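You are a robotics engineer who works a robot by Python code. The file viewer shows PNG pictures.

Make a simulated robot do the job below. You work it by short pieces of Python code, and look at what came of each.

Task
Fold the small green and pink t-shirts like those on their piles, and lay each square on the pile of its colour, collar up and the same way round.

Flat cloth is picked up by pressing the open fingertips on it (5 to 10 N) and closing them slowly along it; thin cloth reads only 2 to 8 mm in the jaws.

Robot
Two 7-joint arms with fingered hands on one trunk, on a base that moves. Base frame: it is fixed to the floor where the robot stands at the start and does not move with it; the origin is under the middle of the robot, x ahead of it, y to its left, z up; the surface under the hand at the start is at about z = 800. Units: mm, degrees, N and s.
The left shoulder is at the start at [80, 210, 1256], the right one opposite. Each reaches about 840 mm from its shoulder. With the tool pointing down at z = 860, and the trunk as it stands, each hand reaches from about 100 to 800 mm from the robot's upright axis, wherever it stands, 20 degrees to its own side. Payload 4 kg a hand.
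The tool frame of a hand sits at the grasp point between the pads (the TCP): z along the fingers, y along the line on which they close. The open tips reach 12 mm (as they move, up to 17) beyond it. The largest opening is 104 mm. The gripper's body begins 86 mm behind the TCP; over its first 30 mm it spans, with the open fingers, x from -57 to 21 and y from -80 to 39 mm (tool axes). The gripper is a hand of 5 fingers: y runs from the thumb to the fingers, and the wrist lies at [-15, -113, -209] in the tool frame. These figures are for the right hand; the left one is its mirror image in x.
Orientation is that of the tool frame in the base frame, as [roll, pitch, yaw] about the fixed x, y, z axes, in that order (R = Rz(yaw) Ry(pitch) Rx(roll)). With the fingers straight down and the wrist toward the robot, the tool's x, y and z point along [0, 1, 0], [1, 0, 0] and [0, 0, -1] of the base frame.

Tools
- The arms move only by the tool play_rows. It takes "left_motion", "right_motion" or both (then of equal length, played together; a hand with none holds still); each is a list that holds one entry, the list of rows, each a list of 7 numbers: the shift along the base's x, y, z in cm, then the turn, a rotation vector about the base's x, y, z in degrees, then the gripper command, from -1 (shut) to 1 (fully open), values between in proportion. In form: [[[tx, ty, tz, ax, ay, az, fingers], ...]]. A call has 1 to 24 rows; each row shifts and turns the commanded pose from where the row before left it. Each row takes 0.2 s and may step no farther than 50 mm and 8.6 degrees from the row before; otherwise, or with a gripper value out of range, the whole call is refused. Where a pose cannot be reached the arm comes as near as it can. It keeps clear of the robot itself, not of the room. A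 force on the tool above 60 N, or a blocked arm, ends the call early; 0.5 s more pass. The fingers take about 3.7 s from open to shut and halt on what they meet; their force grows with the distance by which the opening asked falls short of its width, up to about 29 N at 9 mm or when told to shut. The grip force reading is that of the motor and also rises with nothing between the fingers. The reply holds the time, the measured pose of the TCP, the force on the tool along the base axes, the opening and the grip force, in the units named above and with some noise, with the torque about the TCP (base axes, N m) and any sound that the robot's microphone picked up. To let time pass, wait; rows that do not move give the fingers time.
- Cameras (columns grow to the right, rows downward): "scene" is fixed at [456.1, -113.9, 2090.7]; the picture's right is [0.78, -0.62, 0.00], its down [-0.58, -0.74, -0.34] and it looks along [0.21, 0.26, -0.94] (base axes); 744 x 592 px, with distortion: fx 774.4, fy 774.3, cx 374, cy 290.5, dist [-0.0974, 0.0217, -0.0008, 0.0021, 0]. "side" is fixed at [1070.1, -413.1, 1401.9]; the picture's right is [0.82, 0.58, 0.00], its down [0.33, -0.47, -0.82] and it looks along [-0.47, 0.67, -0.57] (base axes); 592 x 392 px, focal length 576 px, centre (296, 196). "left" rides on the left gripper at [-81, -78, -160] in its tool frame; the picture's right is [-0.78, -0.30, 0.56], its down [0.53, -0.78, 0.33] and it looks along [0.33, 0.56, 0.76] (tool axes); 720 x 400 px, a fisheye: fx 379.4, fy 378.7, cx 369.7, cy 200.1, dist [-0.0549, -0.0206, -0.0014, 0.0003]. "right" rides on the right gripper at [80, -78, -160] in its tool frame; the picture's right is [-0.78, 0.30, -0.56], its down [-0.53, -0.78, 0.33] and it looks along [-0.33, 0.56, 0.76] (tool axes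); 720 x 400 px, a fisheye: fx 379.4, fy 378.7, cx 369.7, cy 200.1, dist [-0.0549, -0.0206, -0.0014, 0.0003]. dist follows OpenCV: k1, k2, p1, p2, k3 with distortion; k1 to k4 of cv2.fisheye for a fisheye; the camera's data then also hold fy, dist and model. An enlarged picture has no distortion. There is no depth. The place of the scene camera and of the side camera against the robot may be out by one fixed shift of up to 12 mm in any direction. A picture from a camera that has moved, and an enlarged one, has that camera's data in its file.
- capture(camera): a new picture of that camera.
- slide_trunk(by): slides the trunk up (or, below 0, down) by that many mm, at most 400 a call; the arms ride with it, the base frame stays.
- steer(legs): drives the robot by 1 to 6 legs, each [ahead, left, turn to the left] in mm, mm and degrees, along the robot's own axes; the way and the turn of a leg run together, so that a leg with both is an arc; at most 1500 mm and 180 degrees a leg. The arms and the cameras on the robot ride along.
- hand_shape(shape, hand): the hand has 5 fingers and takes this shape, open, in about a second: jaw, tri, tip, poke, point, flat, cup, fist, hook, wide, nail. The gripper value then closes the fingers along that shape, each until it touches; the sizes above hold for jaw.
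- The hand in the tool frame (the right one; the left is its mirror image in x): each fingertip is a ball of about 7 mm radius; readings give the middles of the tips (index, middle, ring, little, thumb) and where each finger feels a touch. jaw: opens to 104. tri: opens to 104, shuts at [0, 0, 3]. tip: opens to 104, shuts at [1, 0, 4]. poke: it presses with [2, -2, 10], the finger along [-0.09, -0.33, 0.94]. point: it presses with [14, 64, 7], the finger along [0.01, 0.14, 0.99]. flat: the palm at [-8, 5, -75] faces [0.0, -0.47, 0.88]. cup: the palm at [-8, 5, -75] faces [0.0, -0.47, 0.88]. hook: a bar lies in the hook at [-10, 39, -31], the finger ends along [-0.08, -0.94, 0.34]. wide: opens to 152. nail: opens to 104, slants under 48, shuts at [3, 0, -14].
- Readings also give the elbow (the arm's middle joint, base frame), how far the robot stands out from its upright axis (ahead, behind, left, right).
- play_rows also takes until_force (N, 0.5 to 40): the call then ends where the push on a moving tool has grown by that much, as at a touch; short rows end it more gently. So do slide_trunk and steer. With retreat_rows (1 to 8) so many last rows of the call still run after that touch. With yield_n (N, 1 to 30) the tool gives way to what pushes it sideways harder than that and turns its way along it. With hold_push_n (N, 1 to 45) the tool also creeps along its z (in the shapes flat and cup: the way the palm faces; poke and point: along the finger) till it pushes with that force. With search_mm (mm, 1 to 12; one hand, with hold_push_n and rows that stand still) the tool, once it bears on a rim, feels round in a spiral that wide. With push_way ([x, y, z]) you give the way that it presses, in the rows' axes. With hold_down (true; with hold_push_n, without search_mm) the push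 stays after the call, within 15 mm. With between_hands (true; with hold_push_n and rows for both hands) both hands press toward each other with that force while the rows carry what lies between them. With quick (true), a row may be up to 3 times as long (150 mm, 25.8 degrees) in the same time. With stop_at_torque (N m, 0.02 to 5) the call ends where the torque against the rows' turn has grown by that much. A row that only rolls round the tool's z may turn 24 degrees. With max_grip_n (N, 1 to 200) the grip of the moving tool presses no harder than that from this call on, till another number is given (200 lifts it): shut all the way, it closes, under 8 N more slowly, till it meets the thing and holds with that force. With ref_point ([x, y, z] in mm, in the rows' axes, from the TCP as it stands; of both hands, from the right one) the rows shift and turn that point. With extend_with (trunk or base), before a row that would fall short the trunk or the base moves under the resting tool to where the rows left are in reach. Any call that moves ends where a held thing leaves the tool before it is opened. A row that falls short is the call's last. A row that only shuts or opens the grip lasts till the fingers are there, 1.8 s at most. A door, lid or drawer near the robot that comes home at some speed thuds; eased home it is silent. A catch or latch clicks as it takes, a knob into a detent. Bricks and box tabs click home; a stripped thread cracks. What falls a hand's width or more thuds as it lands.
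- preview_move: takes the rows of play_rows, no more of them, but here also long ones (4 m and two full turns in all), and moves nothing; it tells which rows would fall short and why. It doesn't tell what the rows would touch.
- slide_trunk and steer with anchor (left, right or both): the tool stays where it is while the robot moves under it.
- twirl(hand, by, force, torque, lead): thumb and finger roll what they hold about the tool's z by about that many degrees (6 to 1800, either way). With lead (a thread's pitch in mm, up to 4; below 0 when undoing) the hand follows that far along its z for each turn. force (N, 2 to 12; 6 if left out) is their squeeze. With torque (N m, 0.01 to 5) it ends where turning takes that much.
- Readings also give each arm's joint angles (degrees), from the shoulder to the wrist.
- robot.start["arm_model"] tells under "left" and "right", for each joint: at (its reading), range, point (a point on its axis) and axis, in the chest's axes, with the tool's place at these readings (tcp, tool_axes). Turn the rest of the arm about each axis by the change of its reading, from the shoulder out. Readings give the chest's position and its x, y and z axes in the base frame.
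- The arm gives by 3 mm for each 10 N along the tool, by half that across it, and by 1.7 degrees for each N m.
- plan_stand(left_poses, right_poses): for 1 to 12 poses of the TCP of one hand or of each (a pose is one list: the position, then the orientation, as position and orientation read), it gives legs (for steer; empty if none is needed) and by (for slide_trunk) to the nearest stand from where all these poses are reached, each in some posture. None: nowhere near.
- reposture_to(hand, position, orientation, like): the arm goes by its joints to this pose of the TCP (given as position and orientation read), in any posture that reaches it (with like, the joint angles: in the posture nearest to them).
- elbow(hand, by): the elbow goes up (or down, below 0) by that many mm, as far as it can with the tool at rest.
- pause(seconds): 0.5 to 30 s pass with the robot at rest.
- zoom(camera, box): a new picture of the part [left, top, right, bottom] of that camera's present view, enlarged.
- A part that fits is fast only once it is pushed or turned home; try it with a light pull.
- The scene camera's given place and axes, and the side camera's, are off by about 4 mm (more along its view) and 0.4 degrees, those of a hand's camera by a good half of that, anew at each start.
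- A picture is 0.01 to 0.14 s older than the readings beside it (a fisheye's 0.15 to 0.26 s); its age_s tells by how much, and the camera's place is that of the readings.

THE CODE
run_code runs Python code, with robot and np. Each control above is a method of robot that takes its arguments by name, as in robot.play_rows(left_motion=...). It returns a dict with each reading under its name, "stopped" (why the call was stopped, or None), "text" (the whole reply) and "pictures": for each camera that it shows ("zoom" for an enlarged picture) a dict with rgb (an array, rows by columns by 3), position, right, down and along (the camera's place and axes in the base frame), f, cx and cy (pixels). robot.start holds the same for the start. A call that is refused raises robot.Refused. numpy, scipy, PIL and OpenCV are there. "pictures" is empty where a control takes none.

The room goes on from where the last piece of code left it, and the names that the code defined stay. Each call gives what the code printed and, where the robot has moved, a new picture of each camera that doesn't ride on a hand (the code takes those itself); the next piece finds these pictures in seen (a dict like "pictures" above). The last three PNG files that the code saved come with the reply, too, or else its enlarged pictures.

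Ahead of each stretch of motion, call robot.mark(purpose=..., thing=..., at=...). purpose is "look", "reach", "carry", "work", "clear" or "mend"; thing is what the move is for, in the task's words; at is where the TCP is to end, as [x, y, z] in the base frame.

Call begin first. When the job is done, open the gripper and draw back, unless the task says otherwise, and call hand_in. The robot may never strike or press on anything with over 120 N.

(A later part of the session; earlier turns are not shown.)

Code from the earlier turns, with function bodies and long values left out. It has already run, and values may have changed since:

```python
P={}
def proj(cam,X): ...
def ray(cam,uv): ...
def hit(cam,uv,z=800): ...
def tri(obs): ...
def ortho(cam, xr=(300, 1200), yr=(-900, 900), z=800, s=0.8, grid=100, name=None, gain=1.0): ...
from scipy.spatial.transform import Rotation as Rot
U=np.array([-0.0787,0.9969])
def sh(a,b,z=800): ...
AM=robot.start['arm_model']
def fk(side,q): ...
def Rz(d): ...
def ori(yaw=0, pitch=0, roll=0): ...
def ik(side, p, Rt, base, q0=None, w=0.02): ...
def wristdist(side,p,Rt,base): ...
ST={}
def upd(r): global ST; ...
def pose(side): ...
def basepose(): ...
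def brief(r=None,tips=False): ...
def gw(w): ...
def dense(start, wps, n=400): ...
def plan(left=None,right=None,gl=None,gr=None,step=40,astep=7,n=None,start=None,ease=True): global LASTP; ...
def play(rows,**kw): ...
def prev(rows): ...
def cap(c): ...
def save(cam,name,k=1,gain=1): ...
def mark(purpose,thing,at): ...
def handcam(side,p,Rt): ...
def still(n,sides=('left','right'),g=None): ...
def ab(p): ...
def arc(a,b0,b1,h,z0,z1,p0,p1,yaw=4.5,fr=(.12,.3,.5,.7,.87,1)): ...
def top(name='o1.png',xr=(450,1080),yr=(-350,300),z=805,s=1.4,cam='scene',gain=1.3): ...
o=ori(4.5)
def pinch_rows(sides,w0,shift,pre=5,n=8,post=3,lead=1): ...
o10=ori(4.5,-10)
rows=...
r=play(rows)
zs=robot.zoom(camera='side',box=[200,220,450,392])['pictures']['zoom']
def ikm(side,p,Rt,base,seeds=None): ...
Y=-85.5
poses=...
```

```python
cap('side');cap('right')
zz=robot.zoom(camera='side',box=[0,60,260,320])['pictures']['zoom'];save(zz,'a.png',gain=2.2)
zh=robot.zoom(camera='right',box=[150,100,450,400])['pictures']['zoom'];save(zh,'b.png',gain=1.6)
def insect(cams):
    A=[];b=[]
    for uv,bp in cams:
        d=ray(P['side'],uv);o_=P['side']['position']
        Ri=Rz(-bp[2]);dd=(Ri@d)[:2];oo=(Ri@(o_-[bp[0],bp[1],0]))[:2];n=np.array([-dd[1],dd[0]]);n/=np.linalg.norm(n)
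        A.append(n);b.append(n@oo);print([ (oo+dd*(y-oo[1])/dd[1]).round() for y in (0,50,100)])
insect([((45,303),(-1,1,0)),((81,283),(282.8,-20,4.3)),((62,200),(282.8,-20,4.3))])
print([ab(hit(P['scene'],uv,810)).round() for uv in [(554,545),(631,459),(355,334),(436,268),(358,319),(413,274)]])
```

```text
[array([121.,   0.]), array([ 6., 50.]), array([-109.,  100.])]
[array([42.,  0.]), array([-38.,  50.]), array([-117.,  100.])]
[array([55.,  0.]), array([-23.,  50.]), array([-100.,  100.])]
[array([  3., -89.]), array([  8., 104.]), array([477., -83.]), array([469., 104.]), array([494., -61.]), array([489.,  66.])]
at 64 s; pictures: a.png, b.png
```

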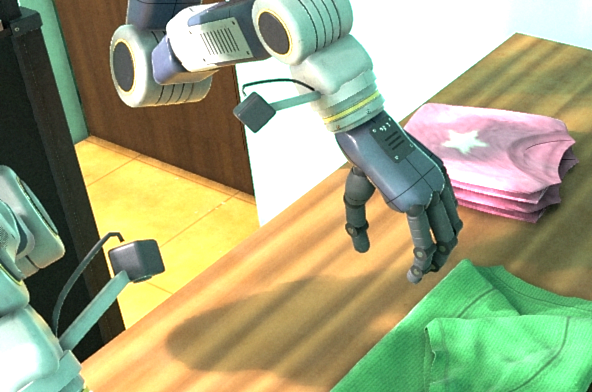

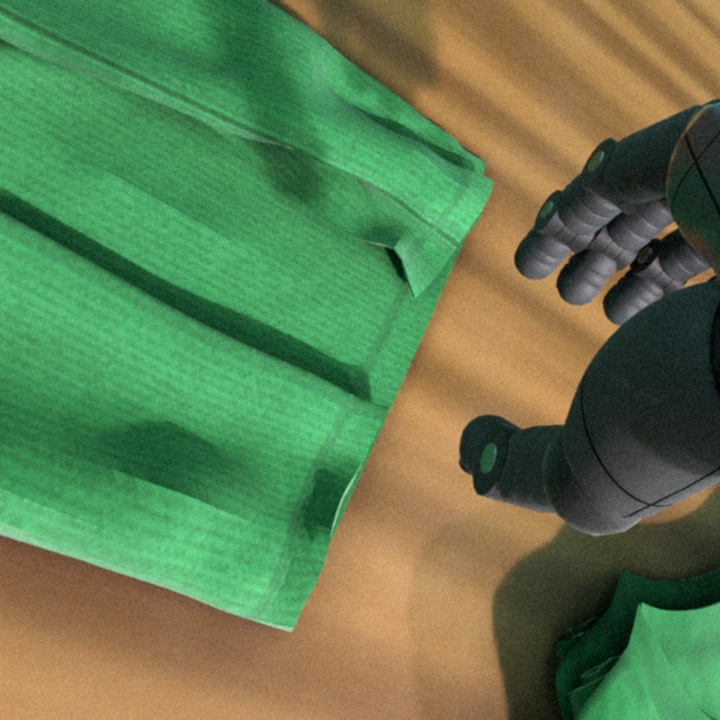

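```python
print([ab(hit(zh,uv,812)).round() for uv in [(293,630),(388,408),(491,182),(486,160)]])
for Y in (-85.5,-76):
  poses={'hem':(sh(25,85,815),sh(25,-70,815),ori(Y)),'mid':(sh(240,85,990),sh(240,-70,990),ori(Y,10)),'laid':(sh(440,85,850),sh(440,-70,850),ori(Y,15))}
  for base in [(350,170,-35,1256),(360,180,-30,1256),(360,190,-45,1256),(370,160,-25,1256)]:
    print(Y,base)
    for k,(pl,pr,Rt) in poses.items():
        a=ikm('left',pl,Rt,base);b=ikm('right',pr,Rt,base)
        print('  ',k,'L',round(a[1]),a[0].round(),'R',round(b[1]),b[0].round(),b[2].round())
```

```text
[array([  1., -91.]), array([  3., -18.]), array([ 3., 93.]), array([ 10., 102.])]
-85.5 (350, 170, -35, 1256)
   hem L 0 [-11.  57. -27.  20.  49. -45. -43.] R 0 [-49.  29.  42.  71. -52. -76.  64.] [422.  -4. 987.]
   mid L 0 [ 40.  36. -45.  97.  55. -81. -31.] R 0 [ -78.   39.   28.   85.  -73. -113.   71.] [ 420.   77. 1014.]
   laid L 0 [ 84.   8. -44.  93.  58. -95. -83.] R 0 [ -86.   52.   17.   29.  -55. -112.  123.] [ 431.  129. 1055.]
-85.5 (360, 180, -30, 1256)
   hem L 4 [-22.  65. -15.   4.  44. -40. -50.] R 0 [-49.  25.  47.  78. -50. -76.  61.] [429.   7. 979.]
   mid L 0 [ 31.  39. -45.  93.  54. -78. -28.] R 0 [ -79.   36.   34.   92.  -75. -113.   68.] [ 425.   87. 1005.]
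   laid L 0 [ 78.   8. -49.  93.  58. -91. -79.] R 0 [ -90.   46.   31.   41.  -66. -113.  119.] [ 420.  140. 1037.]
-85.5 (360, 190, -45, 1256)
   hem L 0 [  5.  50. -37.  36.  47. -48. -32.] R 0 [-49.  35.  36.  61. -52. -72.  63.] [ 426.    7. 1001.]
   mid L 0 [ 53.  31. -46. 104.  52. -84. -30.] R 0 [ -76.   40.   20.   81.  -66. -112.   70.] [ 419.   80. 1015.]
   laid L 0 [  94.    1.  -36.   98.   54. -102.  -88.] R 0 [ -91.   51.   15.   31.  -56. -110.  119.] [ 416.  146. 1051.]
-85.5 (370, 160, -25, 1256)
   hem L 2 [-26.  65. -15.   4.  45. -41. -51.] R 0 [-52.  18.  51.  85. -47. -80.  63.] [421. -14. 968.]
   mid L 0 [ 27.  39. -46.  94.  55. -78. -29.] R 0 [ -86.   37.   44.   96.  -81. -113.   68.] [ 423.   88. 1007.]
   laid L 0 [ 74.   9. -50.  92.  59. -91. -80.] R 0 [ -93.   48.   42.   42.  -73. -113.  121.] [ 422.  137. 1045.]
-76 (350, 170, -35, 1256)
   hem L 0 [ -9.  55. -36.  27.  43. -43. -24.] R 0 [-51.  27.  45.  75. -47. -71.  53.] [409.  -2. 982.]
   mid L 0 [ 42.  34. -48. 102.  47. -78. -20.] R 0 [ -75.   34.   22.   91.  -66. -111.   65.] [410.  55. 999.]
   laid L 0 [ 87.   1. -43.  98.  52. -91. -80.] R 0 [ -89.   45.   16.   40.  -58. -109.  114.] [ 407.  116. 1032.]
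-76 (360, 180, -30, 1256)
   hem L 0 [-22.  62. -25.  11.  42. -38. -31.] R 0 [-51.  22.  50.  81. -45. -71.  50.] [415.   6. 974.]
   mid L 0 [ 32.  37. -49.  98.  46. -75. -16.] R 0 [ -74.   30.   24.   98.  -67. -113.   63.] [418.  56. 988.]
   laid L 0 [ 82.   1. -48.  98.  51. -88. -77.] R 0 [ -89.   40.   19.   50.  -59. -112.  112.] [ 411.  113. 1014.]
-76 (360, 190, -45, 1256)
   hem L 0 [  6.  48. -42.  41.  39. -46. -14.] R 0 [-51.  33.  40.  66. -48. -67.  52.] [415.  12. 995.]
   mid L 0 [ 54.  29. -49. 109.  44. -82. -19.] R 0 [ -77.   36.   20.   87.  -63. -107.   63.] [ 402.   76. 1004.]
   laid L 0 [ 93.  -5. -32. 102.  50. -97. -85.] R 0 [ -94.   44.   15.   42.  -58. -107.  110.] [ 392.  133. 1027.]
-76 (370, 160, -25, 1256)
   hem L 0 [-25.  61. -27.  14.  43. -39. -30.] R 0 [-54.  15.  52.  89. -41. -76.  54.] [403. -21. 963.]
   mid L 0 [ 29.  37. -50.  98.  47. -75. -17.] R 0 [ -83.   30.   36.  102.  -74. -113.   63.] [417.  57. 989.]
   laid L 0 [ 79.   2. -50.  98.  52. -88. -77.] R 0 [ -93.   41.   29.   50.  -65. -113.  114.] [ 415.  108. 1018.]
at 64 s; pictures: none, as the robot has not moved
```

```python
def leg_to(x,y,h):
    b=basepose(); th=(h-b[2]+180)%360-180
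    D=(Rz(-b[2]-th/2)@np.array([x-b[0],y-b[1],0]))[:2]/np.sinc(th/360)
    return [float(D[0]),float(D[1]),float(th)]
mark('reach','green t-shirt',sh(34,77,830))
lg=leg_to(345,100,-38);print(lg)
r=upd(robot.steer(legs=[lg]));brief(r)
oy=ori(-82)
rows=plan(left=[(sh(60,60,885),ori(-75)),(sh(34,77,850),oy)],right=[(sh(15,-85,885),ori(-75)),(sh(34,-68,850),oy)],gl=gw(50),gr=gw(50))
prev(rows)
```

```text
[25.28689699960142, 136.04205339594026, -42.30000000000001]
left [690.9, -70.5, 880.1] [-174.2, 0.0, 51.5] F [-1.6, 1.7, 0.2] w 47.8 g 0.0 el [455.0, 207.0, 967.0]
right [539.7, -420.9, 900.6] [179.7, 0.3, 51.6] F [0.8, 0.1, 0.2] w 42.1 g 0.1 el [356.0, -109.0, 967.0]
t 66.7 base (341.1, 95.9, -38.6, 1256.4)
9 rows: every row is in reach
left fingertips at the last pose, as now bent (base frame): [[859.0, -259.0, 846.0], [876.0, -256.0, 846.0], [892.0, -254.0, 850.0], [908.0, -255.0, 862.0], [856.0, -194.0, 847.0]]
right fingertips at the last pose, as now bent (base frame): [[725.0, -265.0, 846.0], [709.0, -268.0, 846.0], [693.0, -271.0, 850.0], [677.0, -275.0, 862.0], [711.0, -209.0, 847.0]]
at 67 s; pictures: scene, side
```

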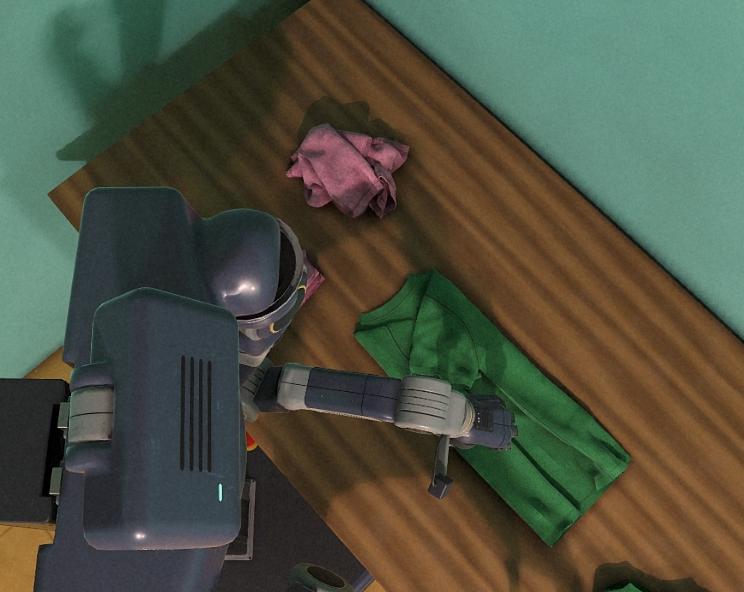

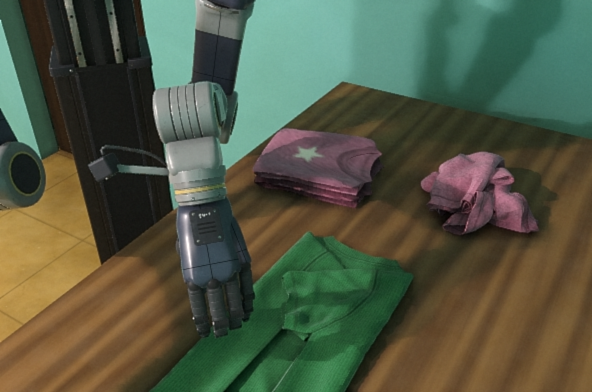

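```python
cap('right');Pc=dict(P);save(P['right'],'r.png',gain=1.5)
zg3=robot.zoom(camera='right',box=[100,100,400,400])['pictures']['zoom'];save(zg3,'a.png',gain=1.5)
def pair(yaw,pitch=2,toe=18,roll=5):
    Rp=Rz(yaw)@Rot.from_euler('y',-pitch,degrees=True).as_matrix()
    return Rp@ori(-toe,0,-roll),Rp@ori(toe,0,roll)
def camgap(pl,Rl,pr,Rr):
    return np.linalg.norm(np.asarray(pl)+Rl@[-86,-88,-174]-np.asarray(pr)-Rr@[86,-88,-174])
def pathgap():
    (a,Ra),(b,Rb)=LASTP['left'],LASTP['right']
    return min(camgap(a[i],Ra[i].as_matrix(),b[i],Rb[i].as_matrix()) for i in range(len(a)))
Rl,Rr=pair(-85.5)
pl=sh(34,75,826);pr=sh(34,-68,826)
print(camgap(pl,Rl,pr,Rr),ikm('left',pl,Rl,basepose()),ikm('right',pr,Rr,basepose()))
rows=plan(left=[(sh(50,70,880),ori(-92,2,-5)),(sh(36,75,850),Rl),(pl,Rl)],right=[(sh(15,-85,880),ori(-62,2,5)),(sh(33,-69,850),Rr),(pr,Rr)],gl=gw(50),gr=gw(50))
print(pathgap());prev(rows)
```

```text
63.273722147948966 (array([  9.6,  48. , -32.4,  39.8,  60.3, -66.4, -62.7]), np.float64(0.051495932375611765), array([ 725.7,  115.1, 1044.3])) (array([-65.7,  22. ,  41.3,  80.4, -44.1, -71.2,  58.1]), np.float64(0.022640984382783884), array([355. , -63.4, 972.9]))
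63.27372214794908
12 rows: every row is in reach
left fingertips at the last pose, as now bent (base frame): [[844.0, -256.0, 824.0], [861.0, -260.0, 822.0], [878.0, -264.0, 825.0], [893.0, -270.0, 836.0], [865.0, -194.0, 822.0]]
right fingertips at the last pose, as now bent (base frame): [[732.0, -262.0, 823.0], [717.0, -269.0, 822.0], [702.0, -276.0, 825.0], [687.0, -284.0, 836.0], [705.0, -211.0, 822.0]]
at 67 s; pictures: scene, side, r.png, a.png
```

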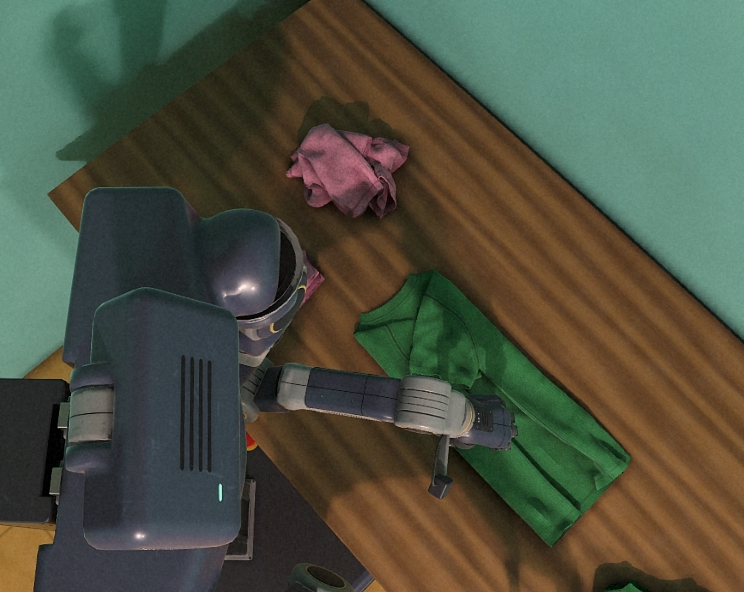

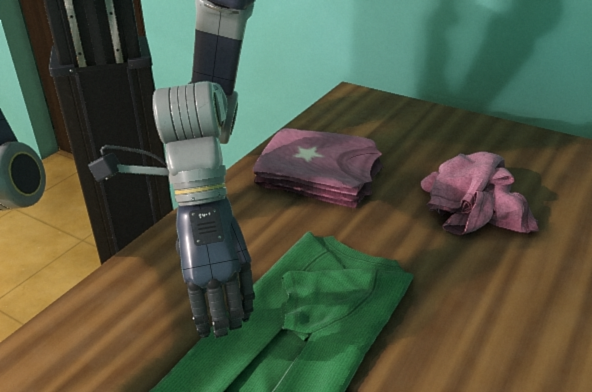

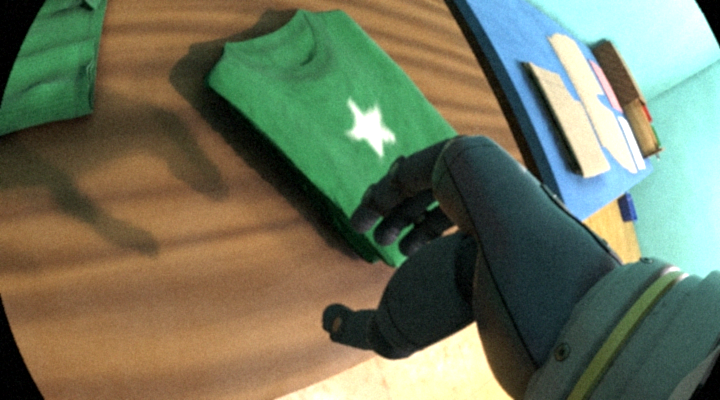

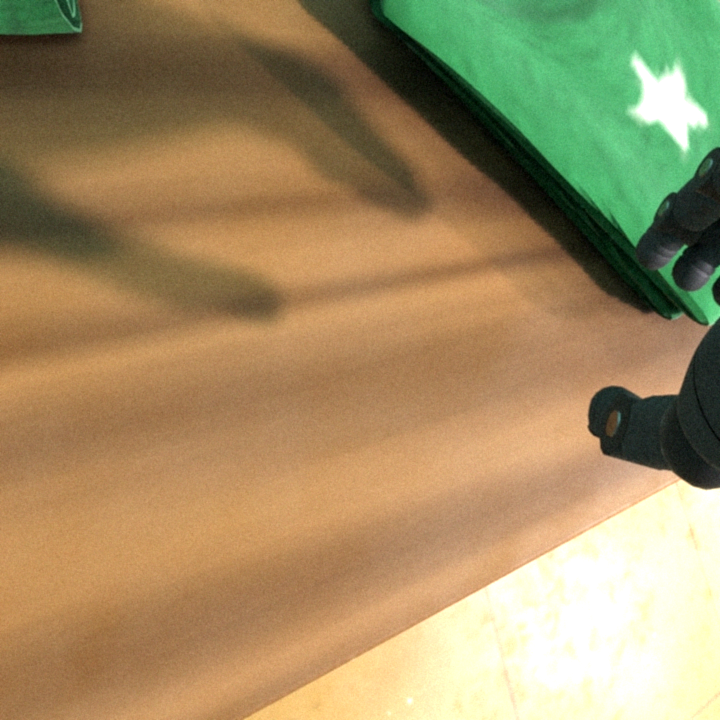

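```python
Rl,Rr=pair(-85.5,toe=20)
pl=sh(35,75,824);pr=sh(35,-68,824)
rows=plan(left=[(sh(50,70,880),ori(-94,2,-5)),(sh(36,75,850),Rl),(pl,Rl)],right=[(sh(15,-85,880),ori(-60,2,5)),(sh(34,-69,850),Rr),(pr,Rr)],gl=gw(50),gr=gw(50))
print(pathgap())
mark('reach','green t-shirt',pl)
r=play(rows);brief(r)
cap('left');cap('right');save(P['left'],'l.png')
mark('work','green t-shirt',sh(57,80,813))
r=play(pinch_rows(('left','right'),50,{'left':-Rl[:2,1]*22,'right':-Rr[:2,1]*22},pre=8,n=10),hold_push_n=7,max_grip_n=18);brief(r,True)
zl=robot.zoom(camera='left',box=[280,160,500,380])['pictures']['zoom'];zr=robot.zoom(camera='right',box=[250,160,470,380])['pictures']['zoom'];save(zl,'a.png',gain=1.3);save(zr,'b.png',gain=1.6)
```

```text
70.68475839115706
left [858.3, -225.9, 823.5] [178.2, 4.3, -15.5] F [-1.5, 1.2, 1.2] w 47.8 g 0.0 el [752.0, 132.0, 1063.0]
right [715.7, -236.6, 824.2] [178.2, -4.4, 24.7] F [-0.1, 0.6, 1.3] w 48.6 g 0.0 el [352.0, -56.0, 973.0]
t 70.0 base (341.2, 95.9, -38.6, 1256.2)
left [861.7, -206.6, 813.4] [177.7, 4.4, -15.5] F [-3.5, -1.5, 7.8] w 10.9 g 17.9 el [748.0, 145.0, 1054.0]
    [[-6.7, 13.7, 4.4], [11.0, 11.8, 3.1], [28.7, 7.9, 0.7], [42.2, 10.6, -11.6], [-2.9, -2.9, -0.2]] [17.4, 50.1, -51.1, 40.4, 75.2, -62.6, -64.8]
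right [709.5, -217.1, 814.2] [177.6, -4.8, 24.9] F [3.7, -2.6, 7.1] w 13.0 g 17.9 el [337.0, -59.0, 968.0]
    [[4.3, 12.4, 4.4], [-11.9, 13.5, 2.1], [-28.3, 8.6, 0.3], [-43.0, 10.7, -11.5], [1.9, -3.1, -0.1]] [-72.3, 19.3, 45.0, 81.9, -44.1, -69.7, 60.0]
t 74.7 base (341.2, 95.9, -38.6, 1256.3)
at 76 s; pictures: scene, side, l.png, a.png, b.png
```

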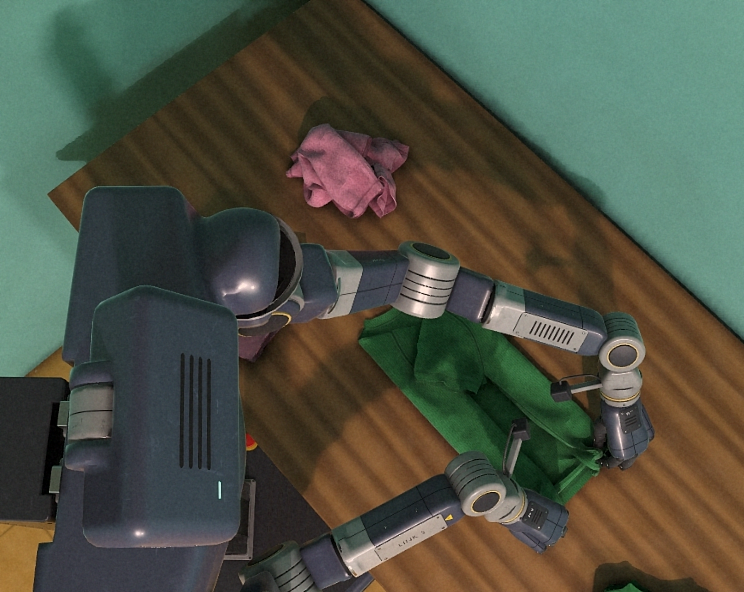

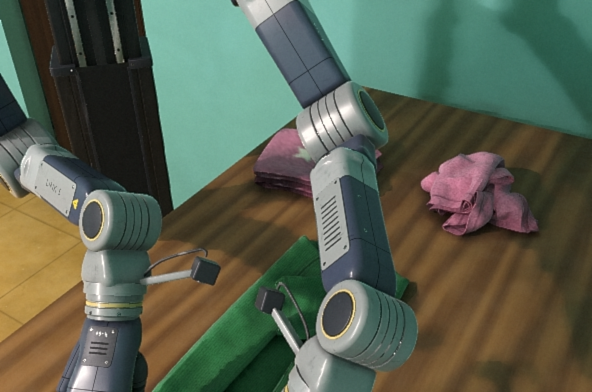

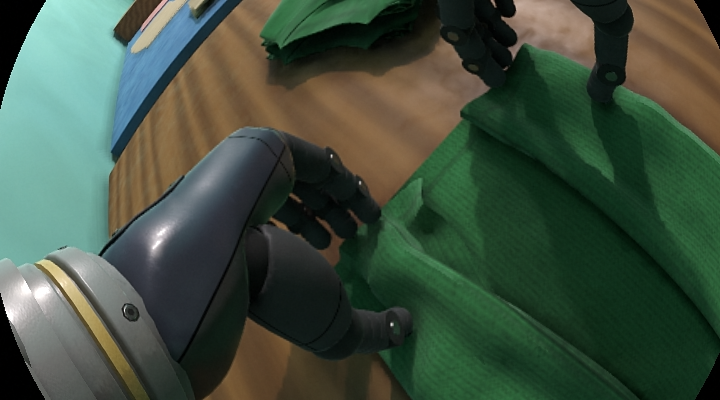

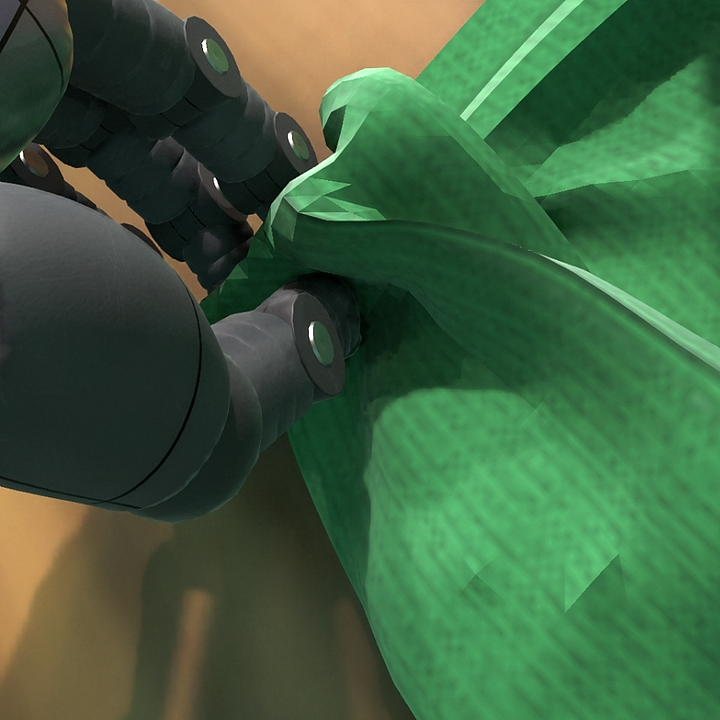

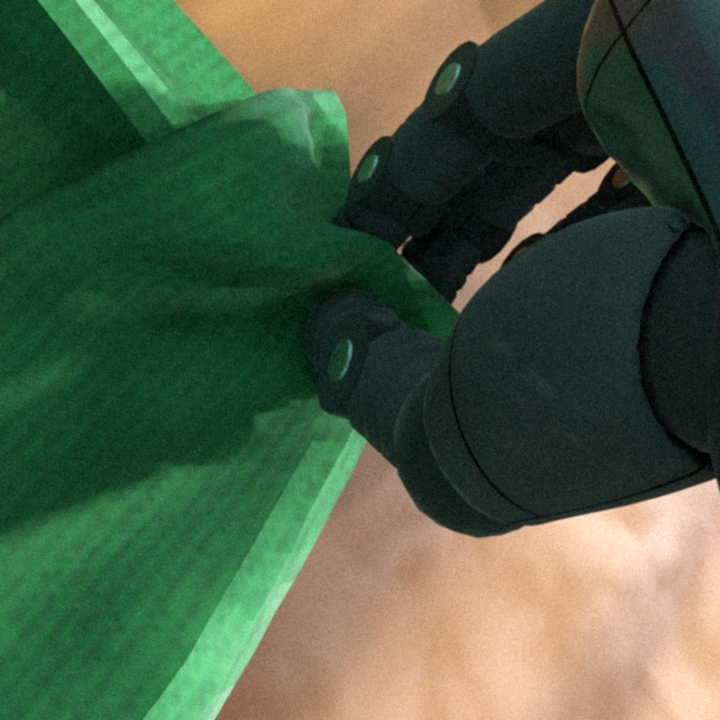

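```python
(al,bl),(ar,br)=ab(pose('left')[0]),ab(pose('right')[0]);print(al,bl,ar,br)
def both(lst,bl,br,yaw=-85.5,toe=20):
    L=[];Rr_=[]
    for a,z,pt in lst:
        A,B=pair(yaw,pt,toe);L.append((sh(a,bl,z),A));Rr_.append((sh(a,br,z),B))
    return dict(left=L,right=Rr_)
rows=plan(**both([(68,860,2),(105,920,4),(155,958,6)],80,-73),step=22)
mark('work','green t-shirt',sh(410,80,855))
r=play(rows);brief(r)
cap('left');save(P['left'],'l.png')
if not r['stopped']:
    b=basepose();lg=leg_to(b[0]+170*U[0],b[1]+170*U[1],b[2]);print(lg)
    r=upd(robot.steer(legs=[lg]));brief(r)
print(ab(pose('left')[0]),ab(pose('right')[0]))
cap('left');cap('right');save(P['left'],'a.png');save(P['right'],'b.png',gain=1.5)
```

```text
54.21582 80.71726000000004 55.726510000000005 -71.83726999999999
left [854.1, -103.1, 953.1] [174.9, 3.1, -15.9] F [-3.4, 0.8, 0.0] w 7.8 g 17.9 el [744.0, 241.0, 1042.0]
right [698.8, -116.9, 953.5] [175.0, -2.4, 24.4] F [0.6, -1.6, -1.4] w 8.2 g 17.6 el [366.0, -11.0, 991.0]
t 78.6 base (341.2, 95.9, -38.6, 1256.5)
[-116.18670929362123, 124.09973389785961, 0.0]
left [839.5, 67.4, 953.2] [174.6, 3.0, -16.0] F [-2.5, -0.2, 0.2] w 7.8 g 18.2 el [729.0, 411.0, 1042.0]
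right [683.9, 53.6, 953.2] [174.9, -2.4, 24.5] F [2.2, 0.9, -0.1] w 8.2 g 18.1 el [351.0, 159.0, 991.0]
t 80.7 base (327.0, 267.0, -38.4, 1256.5)
[329.1  80.1] [327.6 -76.1]
at 81 s; pictures: scene, side, l.png, a.png, b.png
```

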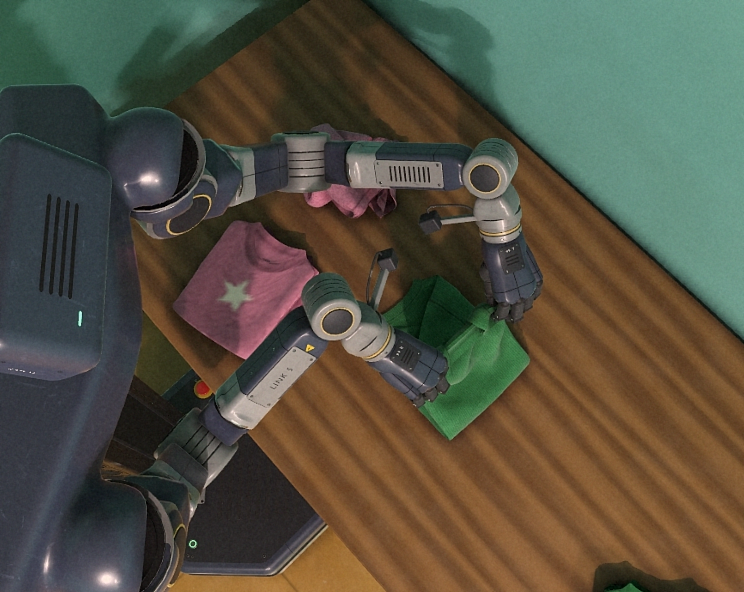

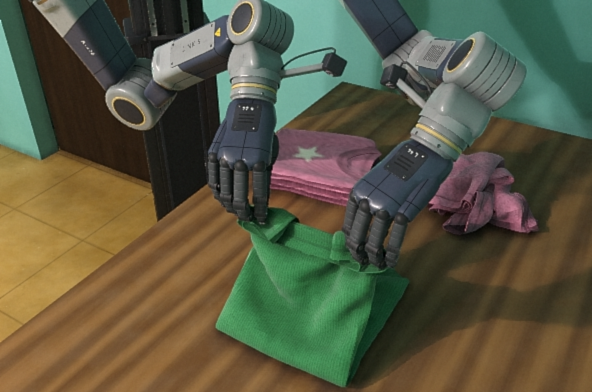

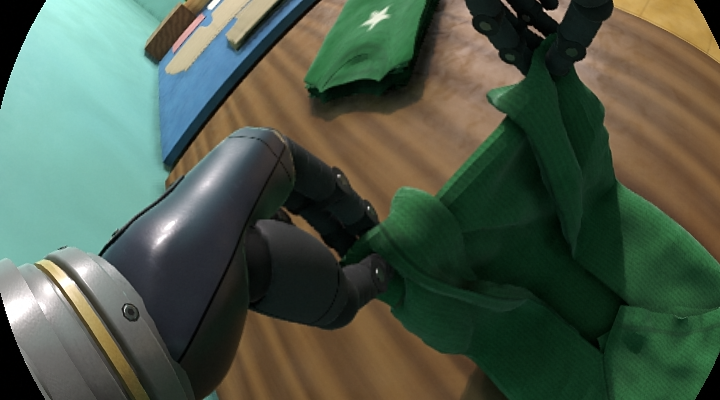

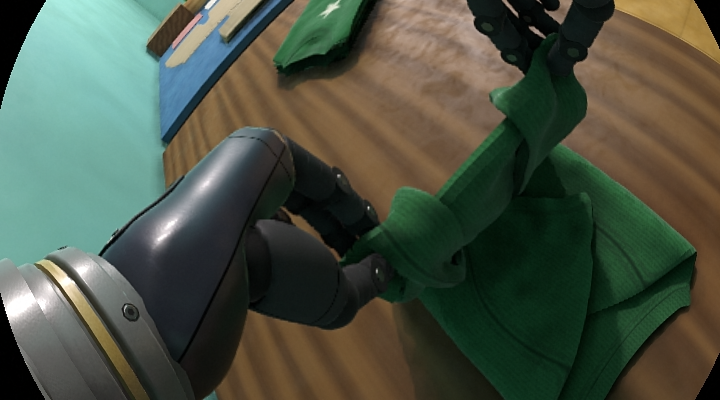

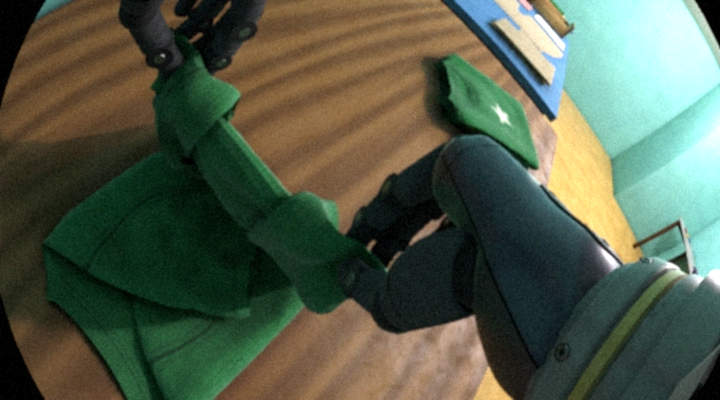

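```python
cap('scene');cap('side')
for nm,a,b in [('near',(451,439),(216,327)),('far',(529,360),(345,386))]:
    X,e=tri([(P['scene'],a),(P['side'],b)]);print(nm,X,ab(X),e)
print('collar',ab(hit(P['left'],(691,306),803)),ab(hit(P['left'],(696,252),812)),ab(hit(P['right'],(48,299),803)),ab(hit(P['right'],(43,243),812)))
rows=plan(**both([(375,920,10),(402,880,14),(410,860,16)],83,-72),step=20)
prev(rows)
r=play(rows);brief(r)
cap('left');cap('right');cap('scene');save(P['left'],'a.png');save(P['right'],'b.png',gain=1.5);top(z=820)
```

```text
near [676.3 -39.  818.1] [235.9 -90.9] [np.float64(0.043583397457395305), np.float64(0.04358339745740304)]
far [866.1 -19.8 818. ] [240.1  99.8] [np.float64(0.38165071033547837), np.float64(0.38165071033524944)]
collar [483.5 -49.9] [459.4 -84.5] [476.4  58.4] [451.8  94.6]
8 rows: every row is in reach
left fingertips at the last pose, as now bent (base frame): [[827.0, 135.0, 859.0], [843.0, 133.0, 861.0], [861.0, 134.0, 861.0], [875.0, 132.0, 874.0], [834.0, 151.0, 859.0]]
right fingertips at the last pose, as now bent (base frame): [[693.0, 126.0, 859.0], [676.0, 120.0, 860.0], [659.0, 119.0, 862.0], [645.0, 113.0, 874.0], [682.0, 140.0, 859.0]]
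left [835.8, 148.2, 859.8] [165.1, -0.7, -16.1] F [-1.3, -1.3, 0.8] w 7.7 g 18.0 el [632.0, 446.0, 985.0]
right [681.3, 136.4, 860.2] [165.3, 0.5, 25.1] F [2.6, -0.4, 0.2] w 8.2 g 17.5 el [327.0, 158.0, 983.0]
t 83.3 base (327.0, 266.9, -38.4, 1256.5)
at 84 s; pictures: scene, side, a.png, b.png, o1.png
```

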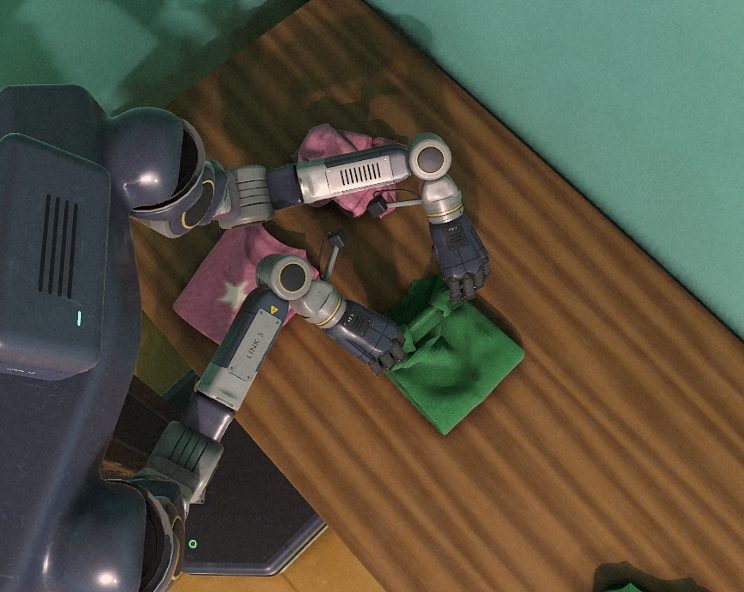

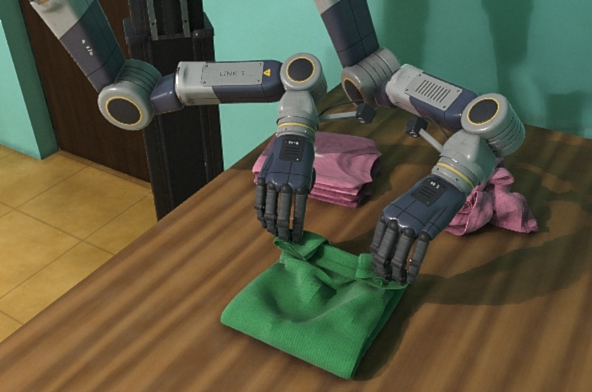

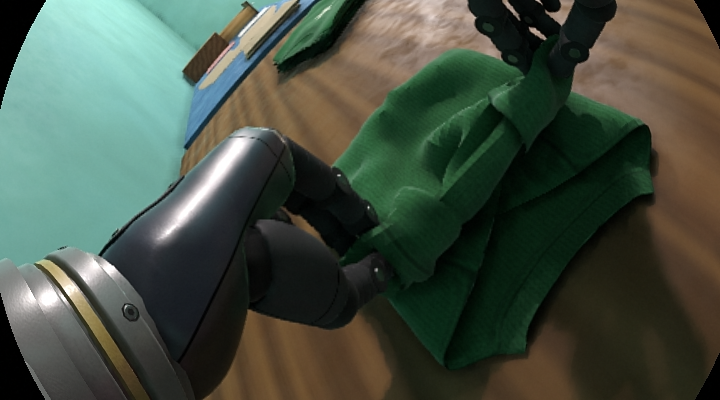

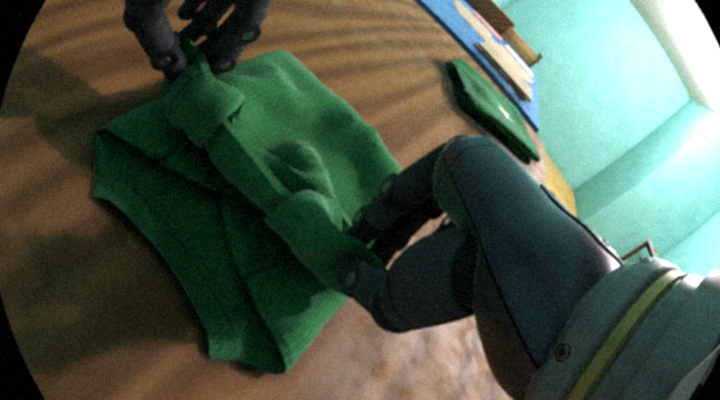

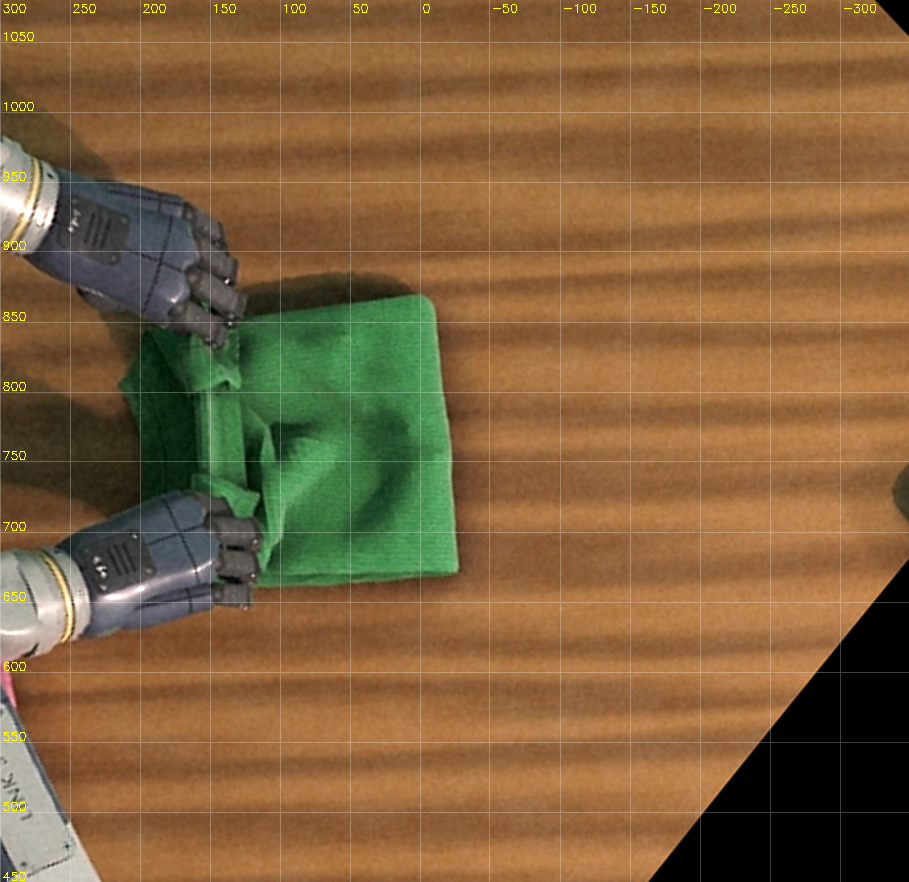

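```python
mark('clear','green t-shirt',sh(415,83,858))
rows=plan(**both([(414,853,14),(416,858,3)],84,-74),gl=lambda f:gw(np.interp(f,[0,.25,1],[0,0,50])),gr=lambda f:gw(np.interp(f,[0,.25,1],[0,0,50])),n=12,ease=False)
r=play(rows);brief(r)
cap('left');cap('right');cap('scene');save(P['left'],'a.png',gain=1.3);save(P['right'],'b.png',gain=1.7)
zs=robot.zoom(camera='side',box=[210,220,430,392])['pictures']['zoom'];save(zs,'s.png')
```

```text
left [836.5, 154.5, 857.9] [177.3, 3.9, -15.8] F [-0.6, 1.2, 1.4] w 48.6 g 0.0 el [664.0, 447.0, 1000.0]
right [679.4, 141.6, 857.6] [176.9, -4.1, 24.8] F [1.9, 0.4, -1.0] w 46.9 g 0.1 el [323.0, 152.0, 980.0]
t 86.3 base (327.0, 266.9, -38.4, 1256.2)
at 87 s; pictures: scene, side, a.png, b.png, s.png
```

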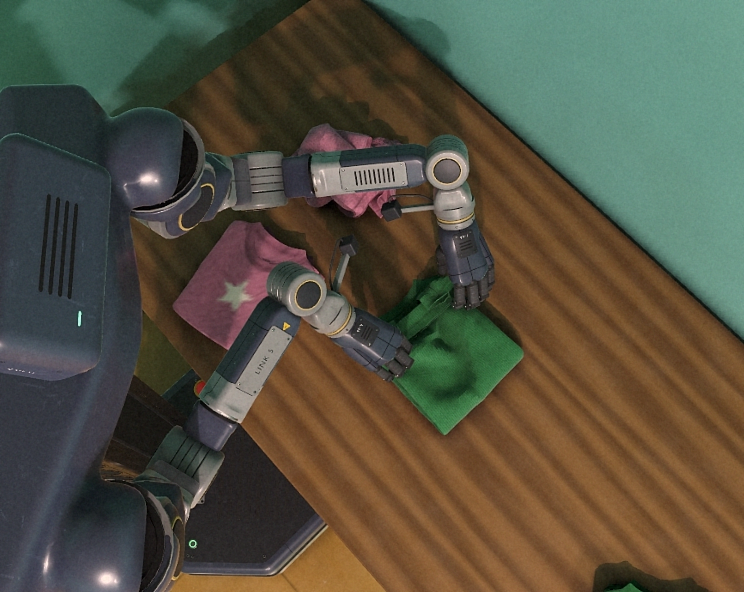

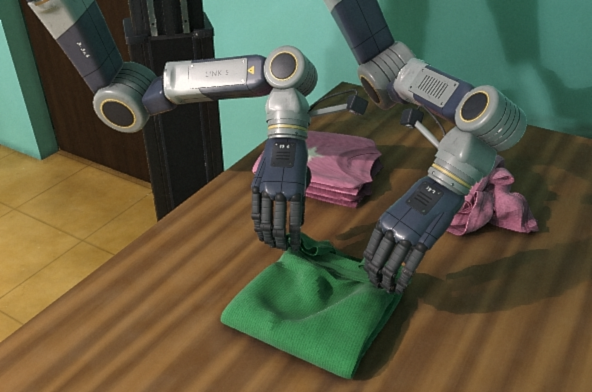

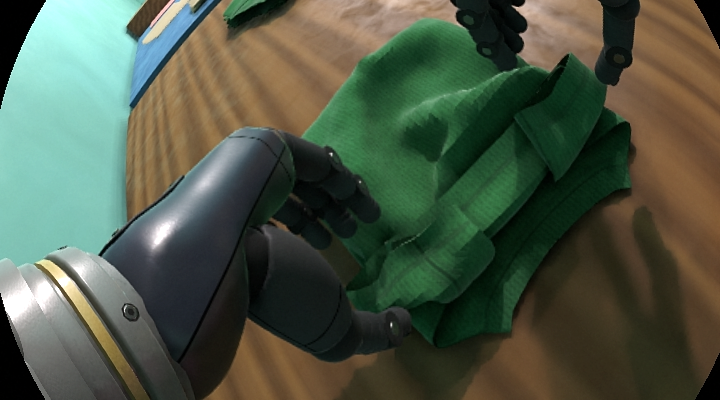

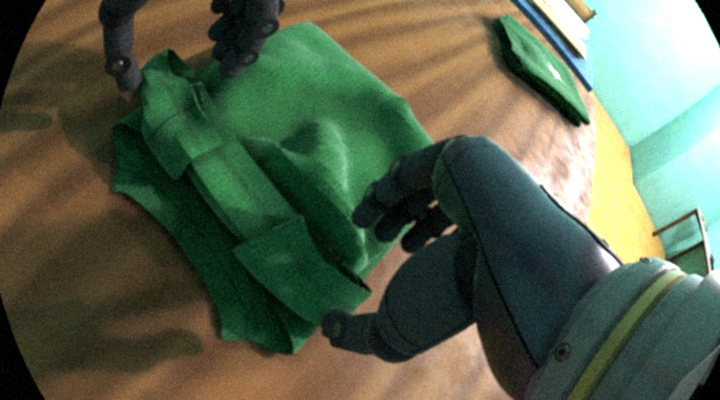

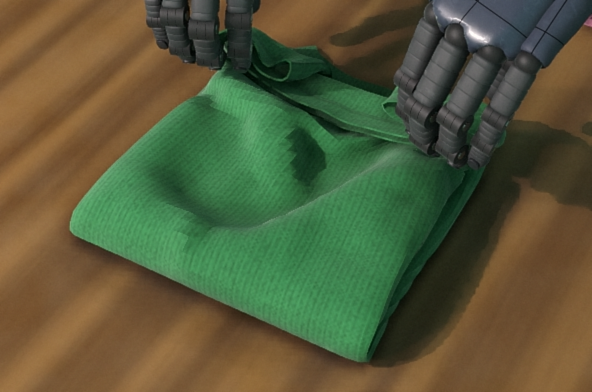

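```python
zl=robot.zoom(camera='left',box=[340,30,660,350])['pictures']['zoom'];zr=robot.zoom(camera='right',box=[90,30,420,360])['pictures']['zoom'];save(zl,'a.png',gain=1.5);save(zr,'b.png',gain=1.9)
zc=robot.zoom(camera='scene',box=[370,260,540,440])['pictures']['zoom'];save(zc,'c.png',gain=1.5)
```

```text
at 87 s; pictures: a.png, b.png, c.png
```

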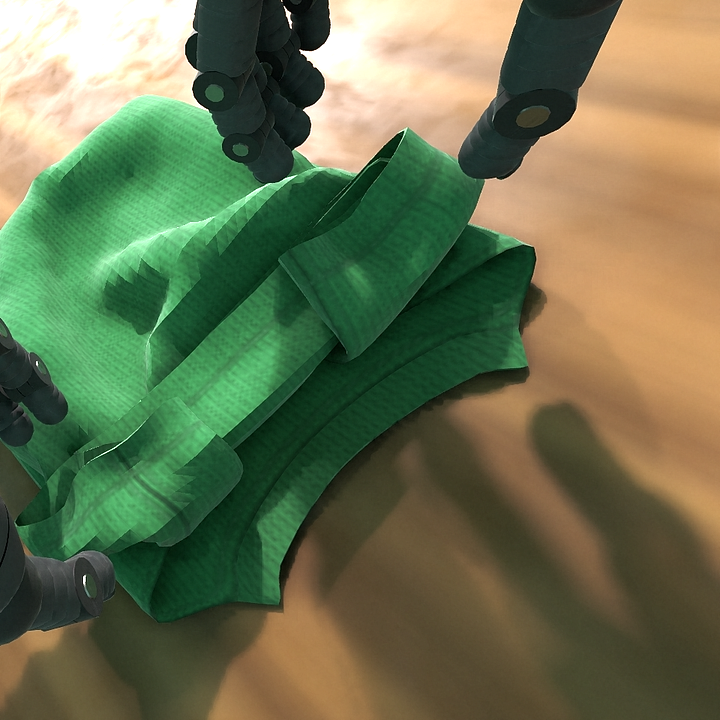

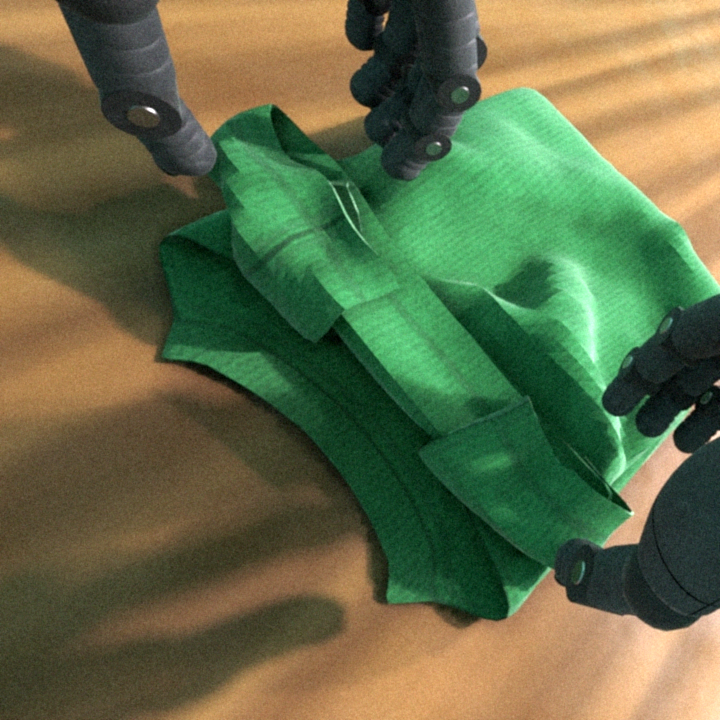

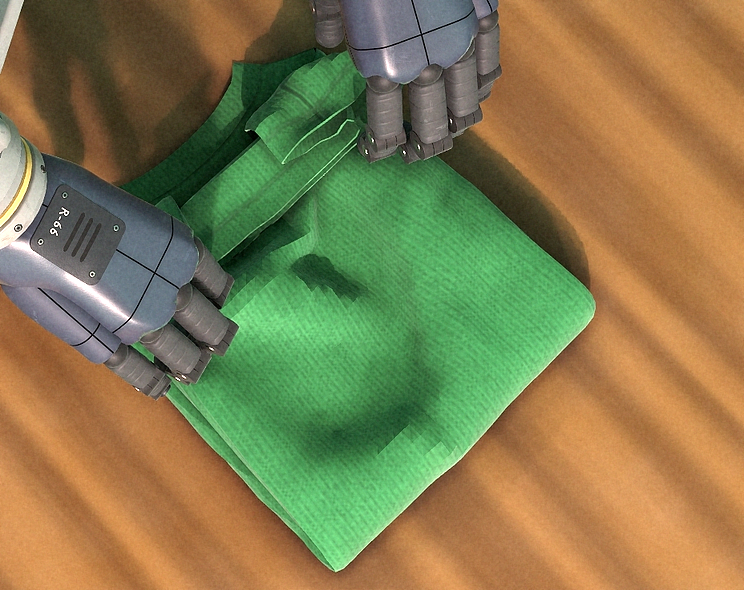

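```python
def T(nm,*obs):
    X,e=tri(list(obs));print(nm,X.round(),'ab',ab(X).round(),'err',np.round(max(e),1));return X
T('near hem corner',(zl,(408,129)),(zr,(632,513)))
T('near flap edge',(zl,(279,259)),(zr,(528,398)))
T('near flap bend',(zl,(350,359)),(zr,(420,452)))
T('far hem corner',(zl,(18,522)),(zr,(272,104)))
T('far flap edge',(zl,(170,397)),(zr,(398,288)),(zc,(282,162)))
T('far flap bend',(zl,(240,468)),(zr,(315,341)),(zc,(245,128)))
T('shoulder near',(zl,(533,248)),(zr,(505,619)))
T('shoulder far',(zl,(157,621)),(zr,(160,243)))
T('collar near',(zl,(527,366)),(zr,(388,602)))
T('collar far',(zl,(279,604)),(zr,(163,358)))
T('ridge',(zl,(148,340)),(zr,(495,290)),(zc,(310,235)))
T('fold near',(zs,(72,232)),(zc,(336,570)))
T('fold far',(zs,(366,358)),(zc,(594,310)))
T('far top',(zs,(440,165)),(zc,(400,165)))
```

```text
near hem corner [665. 140. 849.] ab [415. -88.] err 0.3
near flap edge [722. 136. 839.] ab [407. -32.] err 1.3
near flap bend [731. 173. 816.] ab [443. -20.] err 0.7
far hem corner [861. 146. 845.] ab [406. 108.] err 1.7
far flap edge [784. 150. 840.] ab [416.  31.] err 4.2
far flap bend [785. 180. 824.] ab [446.  34.] err 3.2
shoulder near [665. 186. 813.] ab [461. -85.] err 0.5
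shoulder far [851. 192. 797.] ab [452. 102.] err 1.1
collar near [696. 209. 802.] ab [482. -52.] err 0.1
collar far [811. 214. 794.] ab [477.  64.] err 0.6
ridge [772. 112. 829.] ab [379.  16.] err 4.1
fold near [674. -26. 814.] ab [249. -93.] err 0.6
fold far [865.  -6. 819.] ab [254. 100.] err 0.7
far top [835. 116. 844.] ab [378.  80.] err 6.9
at 87 s; pictures: none, as the robot has not moved
```

```python
mark('work','green t-shirt',sh(520,66,870))
rows=plan(**both([(412,852,-8),(415,839,-12),(450,836,-12),(490,832,-12),(515,830,-12),(522,875,-6)],68,-58,toe=27),step=16)
print(pathgap());prev(rows)
r=play(rows);brief(r)
cap('left');cap('right');cap('scene')
zl=robot.zoom(camera='left',box=[300,0,620,320])['pictures']['zoom'];zr=robot.zoom(camera='right',box=[110,0,440,330])['pictures']['zoom'];save(zl,'a.png',gain=1.5);save(zr,'b.png',gain=1.9)
zs=robot.zoom(camera='side',box=[210,220,430,392])['pictures']['zoom'];save(zs,'s.png')
```

```text
76.8314144872221
14 rows: every row is in reach
left fingertips at the last pose, as now bent (base frame): [[794.0, 231.0, 870.0], [809.0, 225.0, 867.0], [825.0, 219.0, 868.0], [839.0, 208.0, 878.0], [825.0, 289.0, 875.0]]
right fingertips at the last pose, as now bent (base frame): [[709.0, 225.0, 869.0], [694.0, 216.0, 867.0], [679.0, 207.0, 869.0], [667.0, 196.0, 878.0], [669.0, 276.0, 875.0]]
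left [812.5, 258.7, 875.4] [-175.0, 7.7, -21.6] F [-2.0, 2.1, 0.4] w 49.8 g 0.1 el [643.0, 483.0, 1002.0]
right [686.4, 248.1, 875.1] [-174.5, -7.5, 30.7] F [-1.2, -1.1, -2.6] w 47.4 g 0.1 el [340.0, 184.0, 999.0]
t 89.9 base (327.0, 266.9, -38.4, 1256.6)
at 90 s; pictures: scene, side, a.png, b.png, s.png
```

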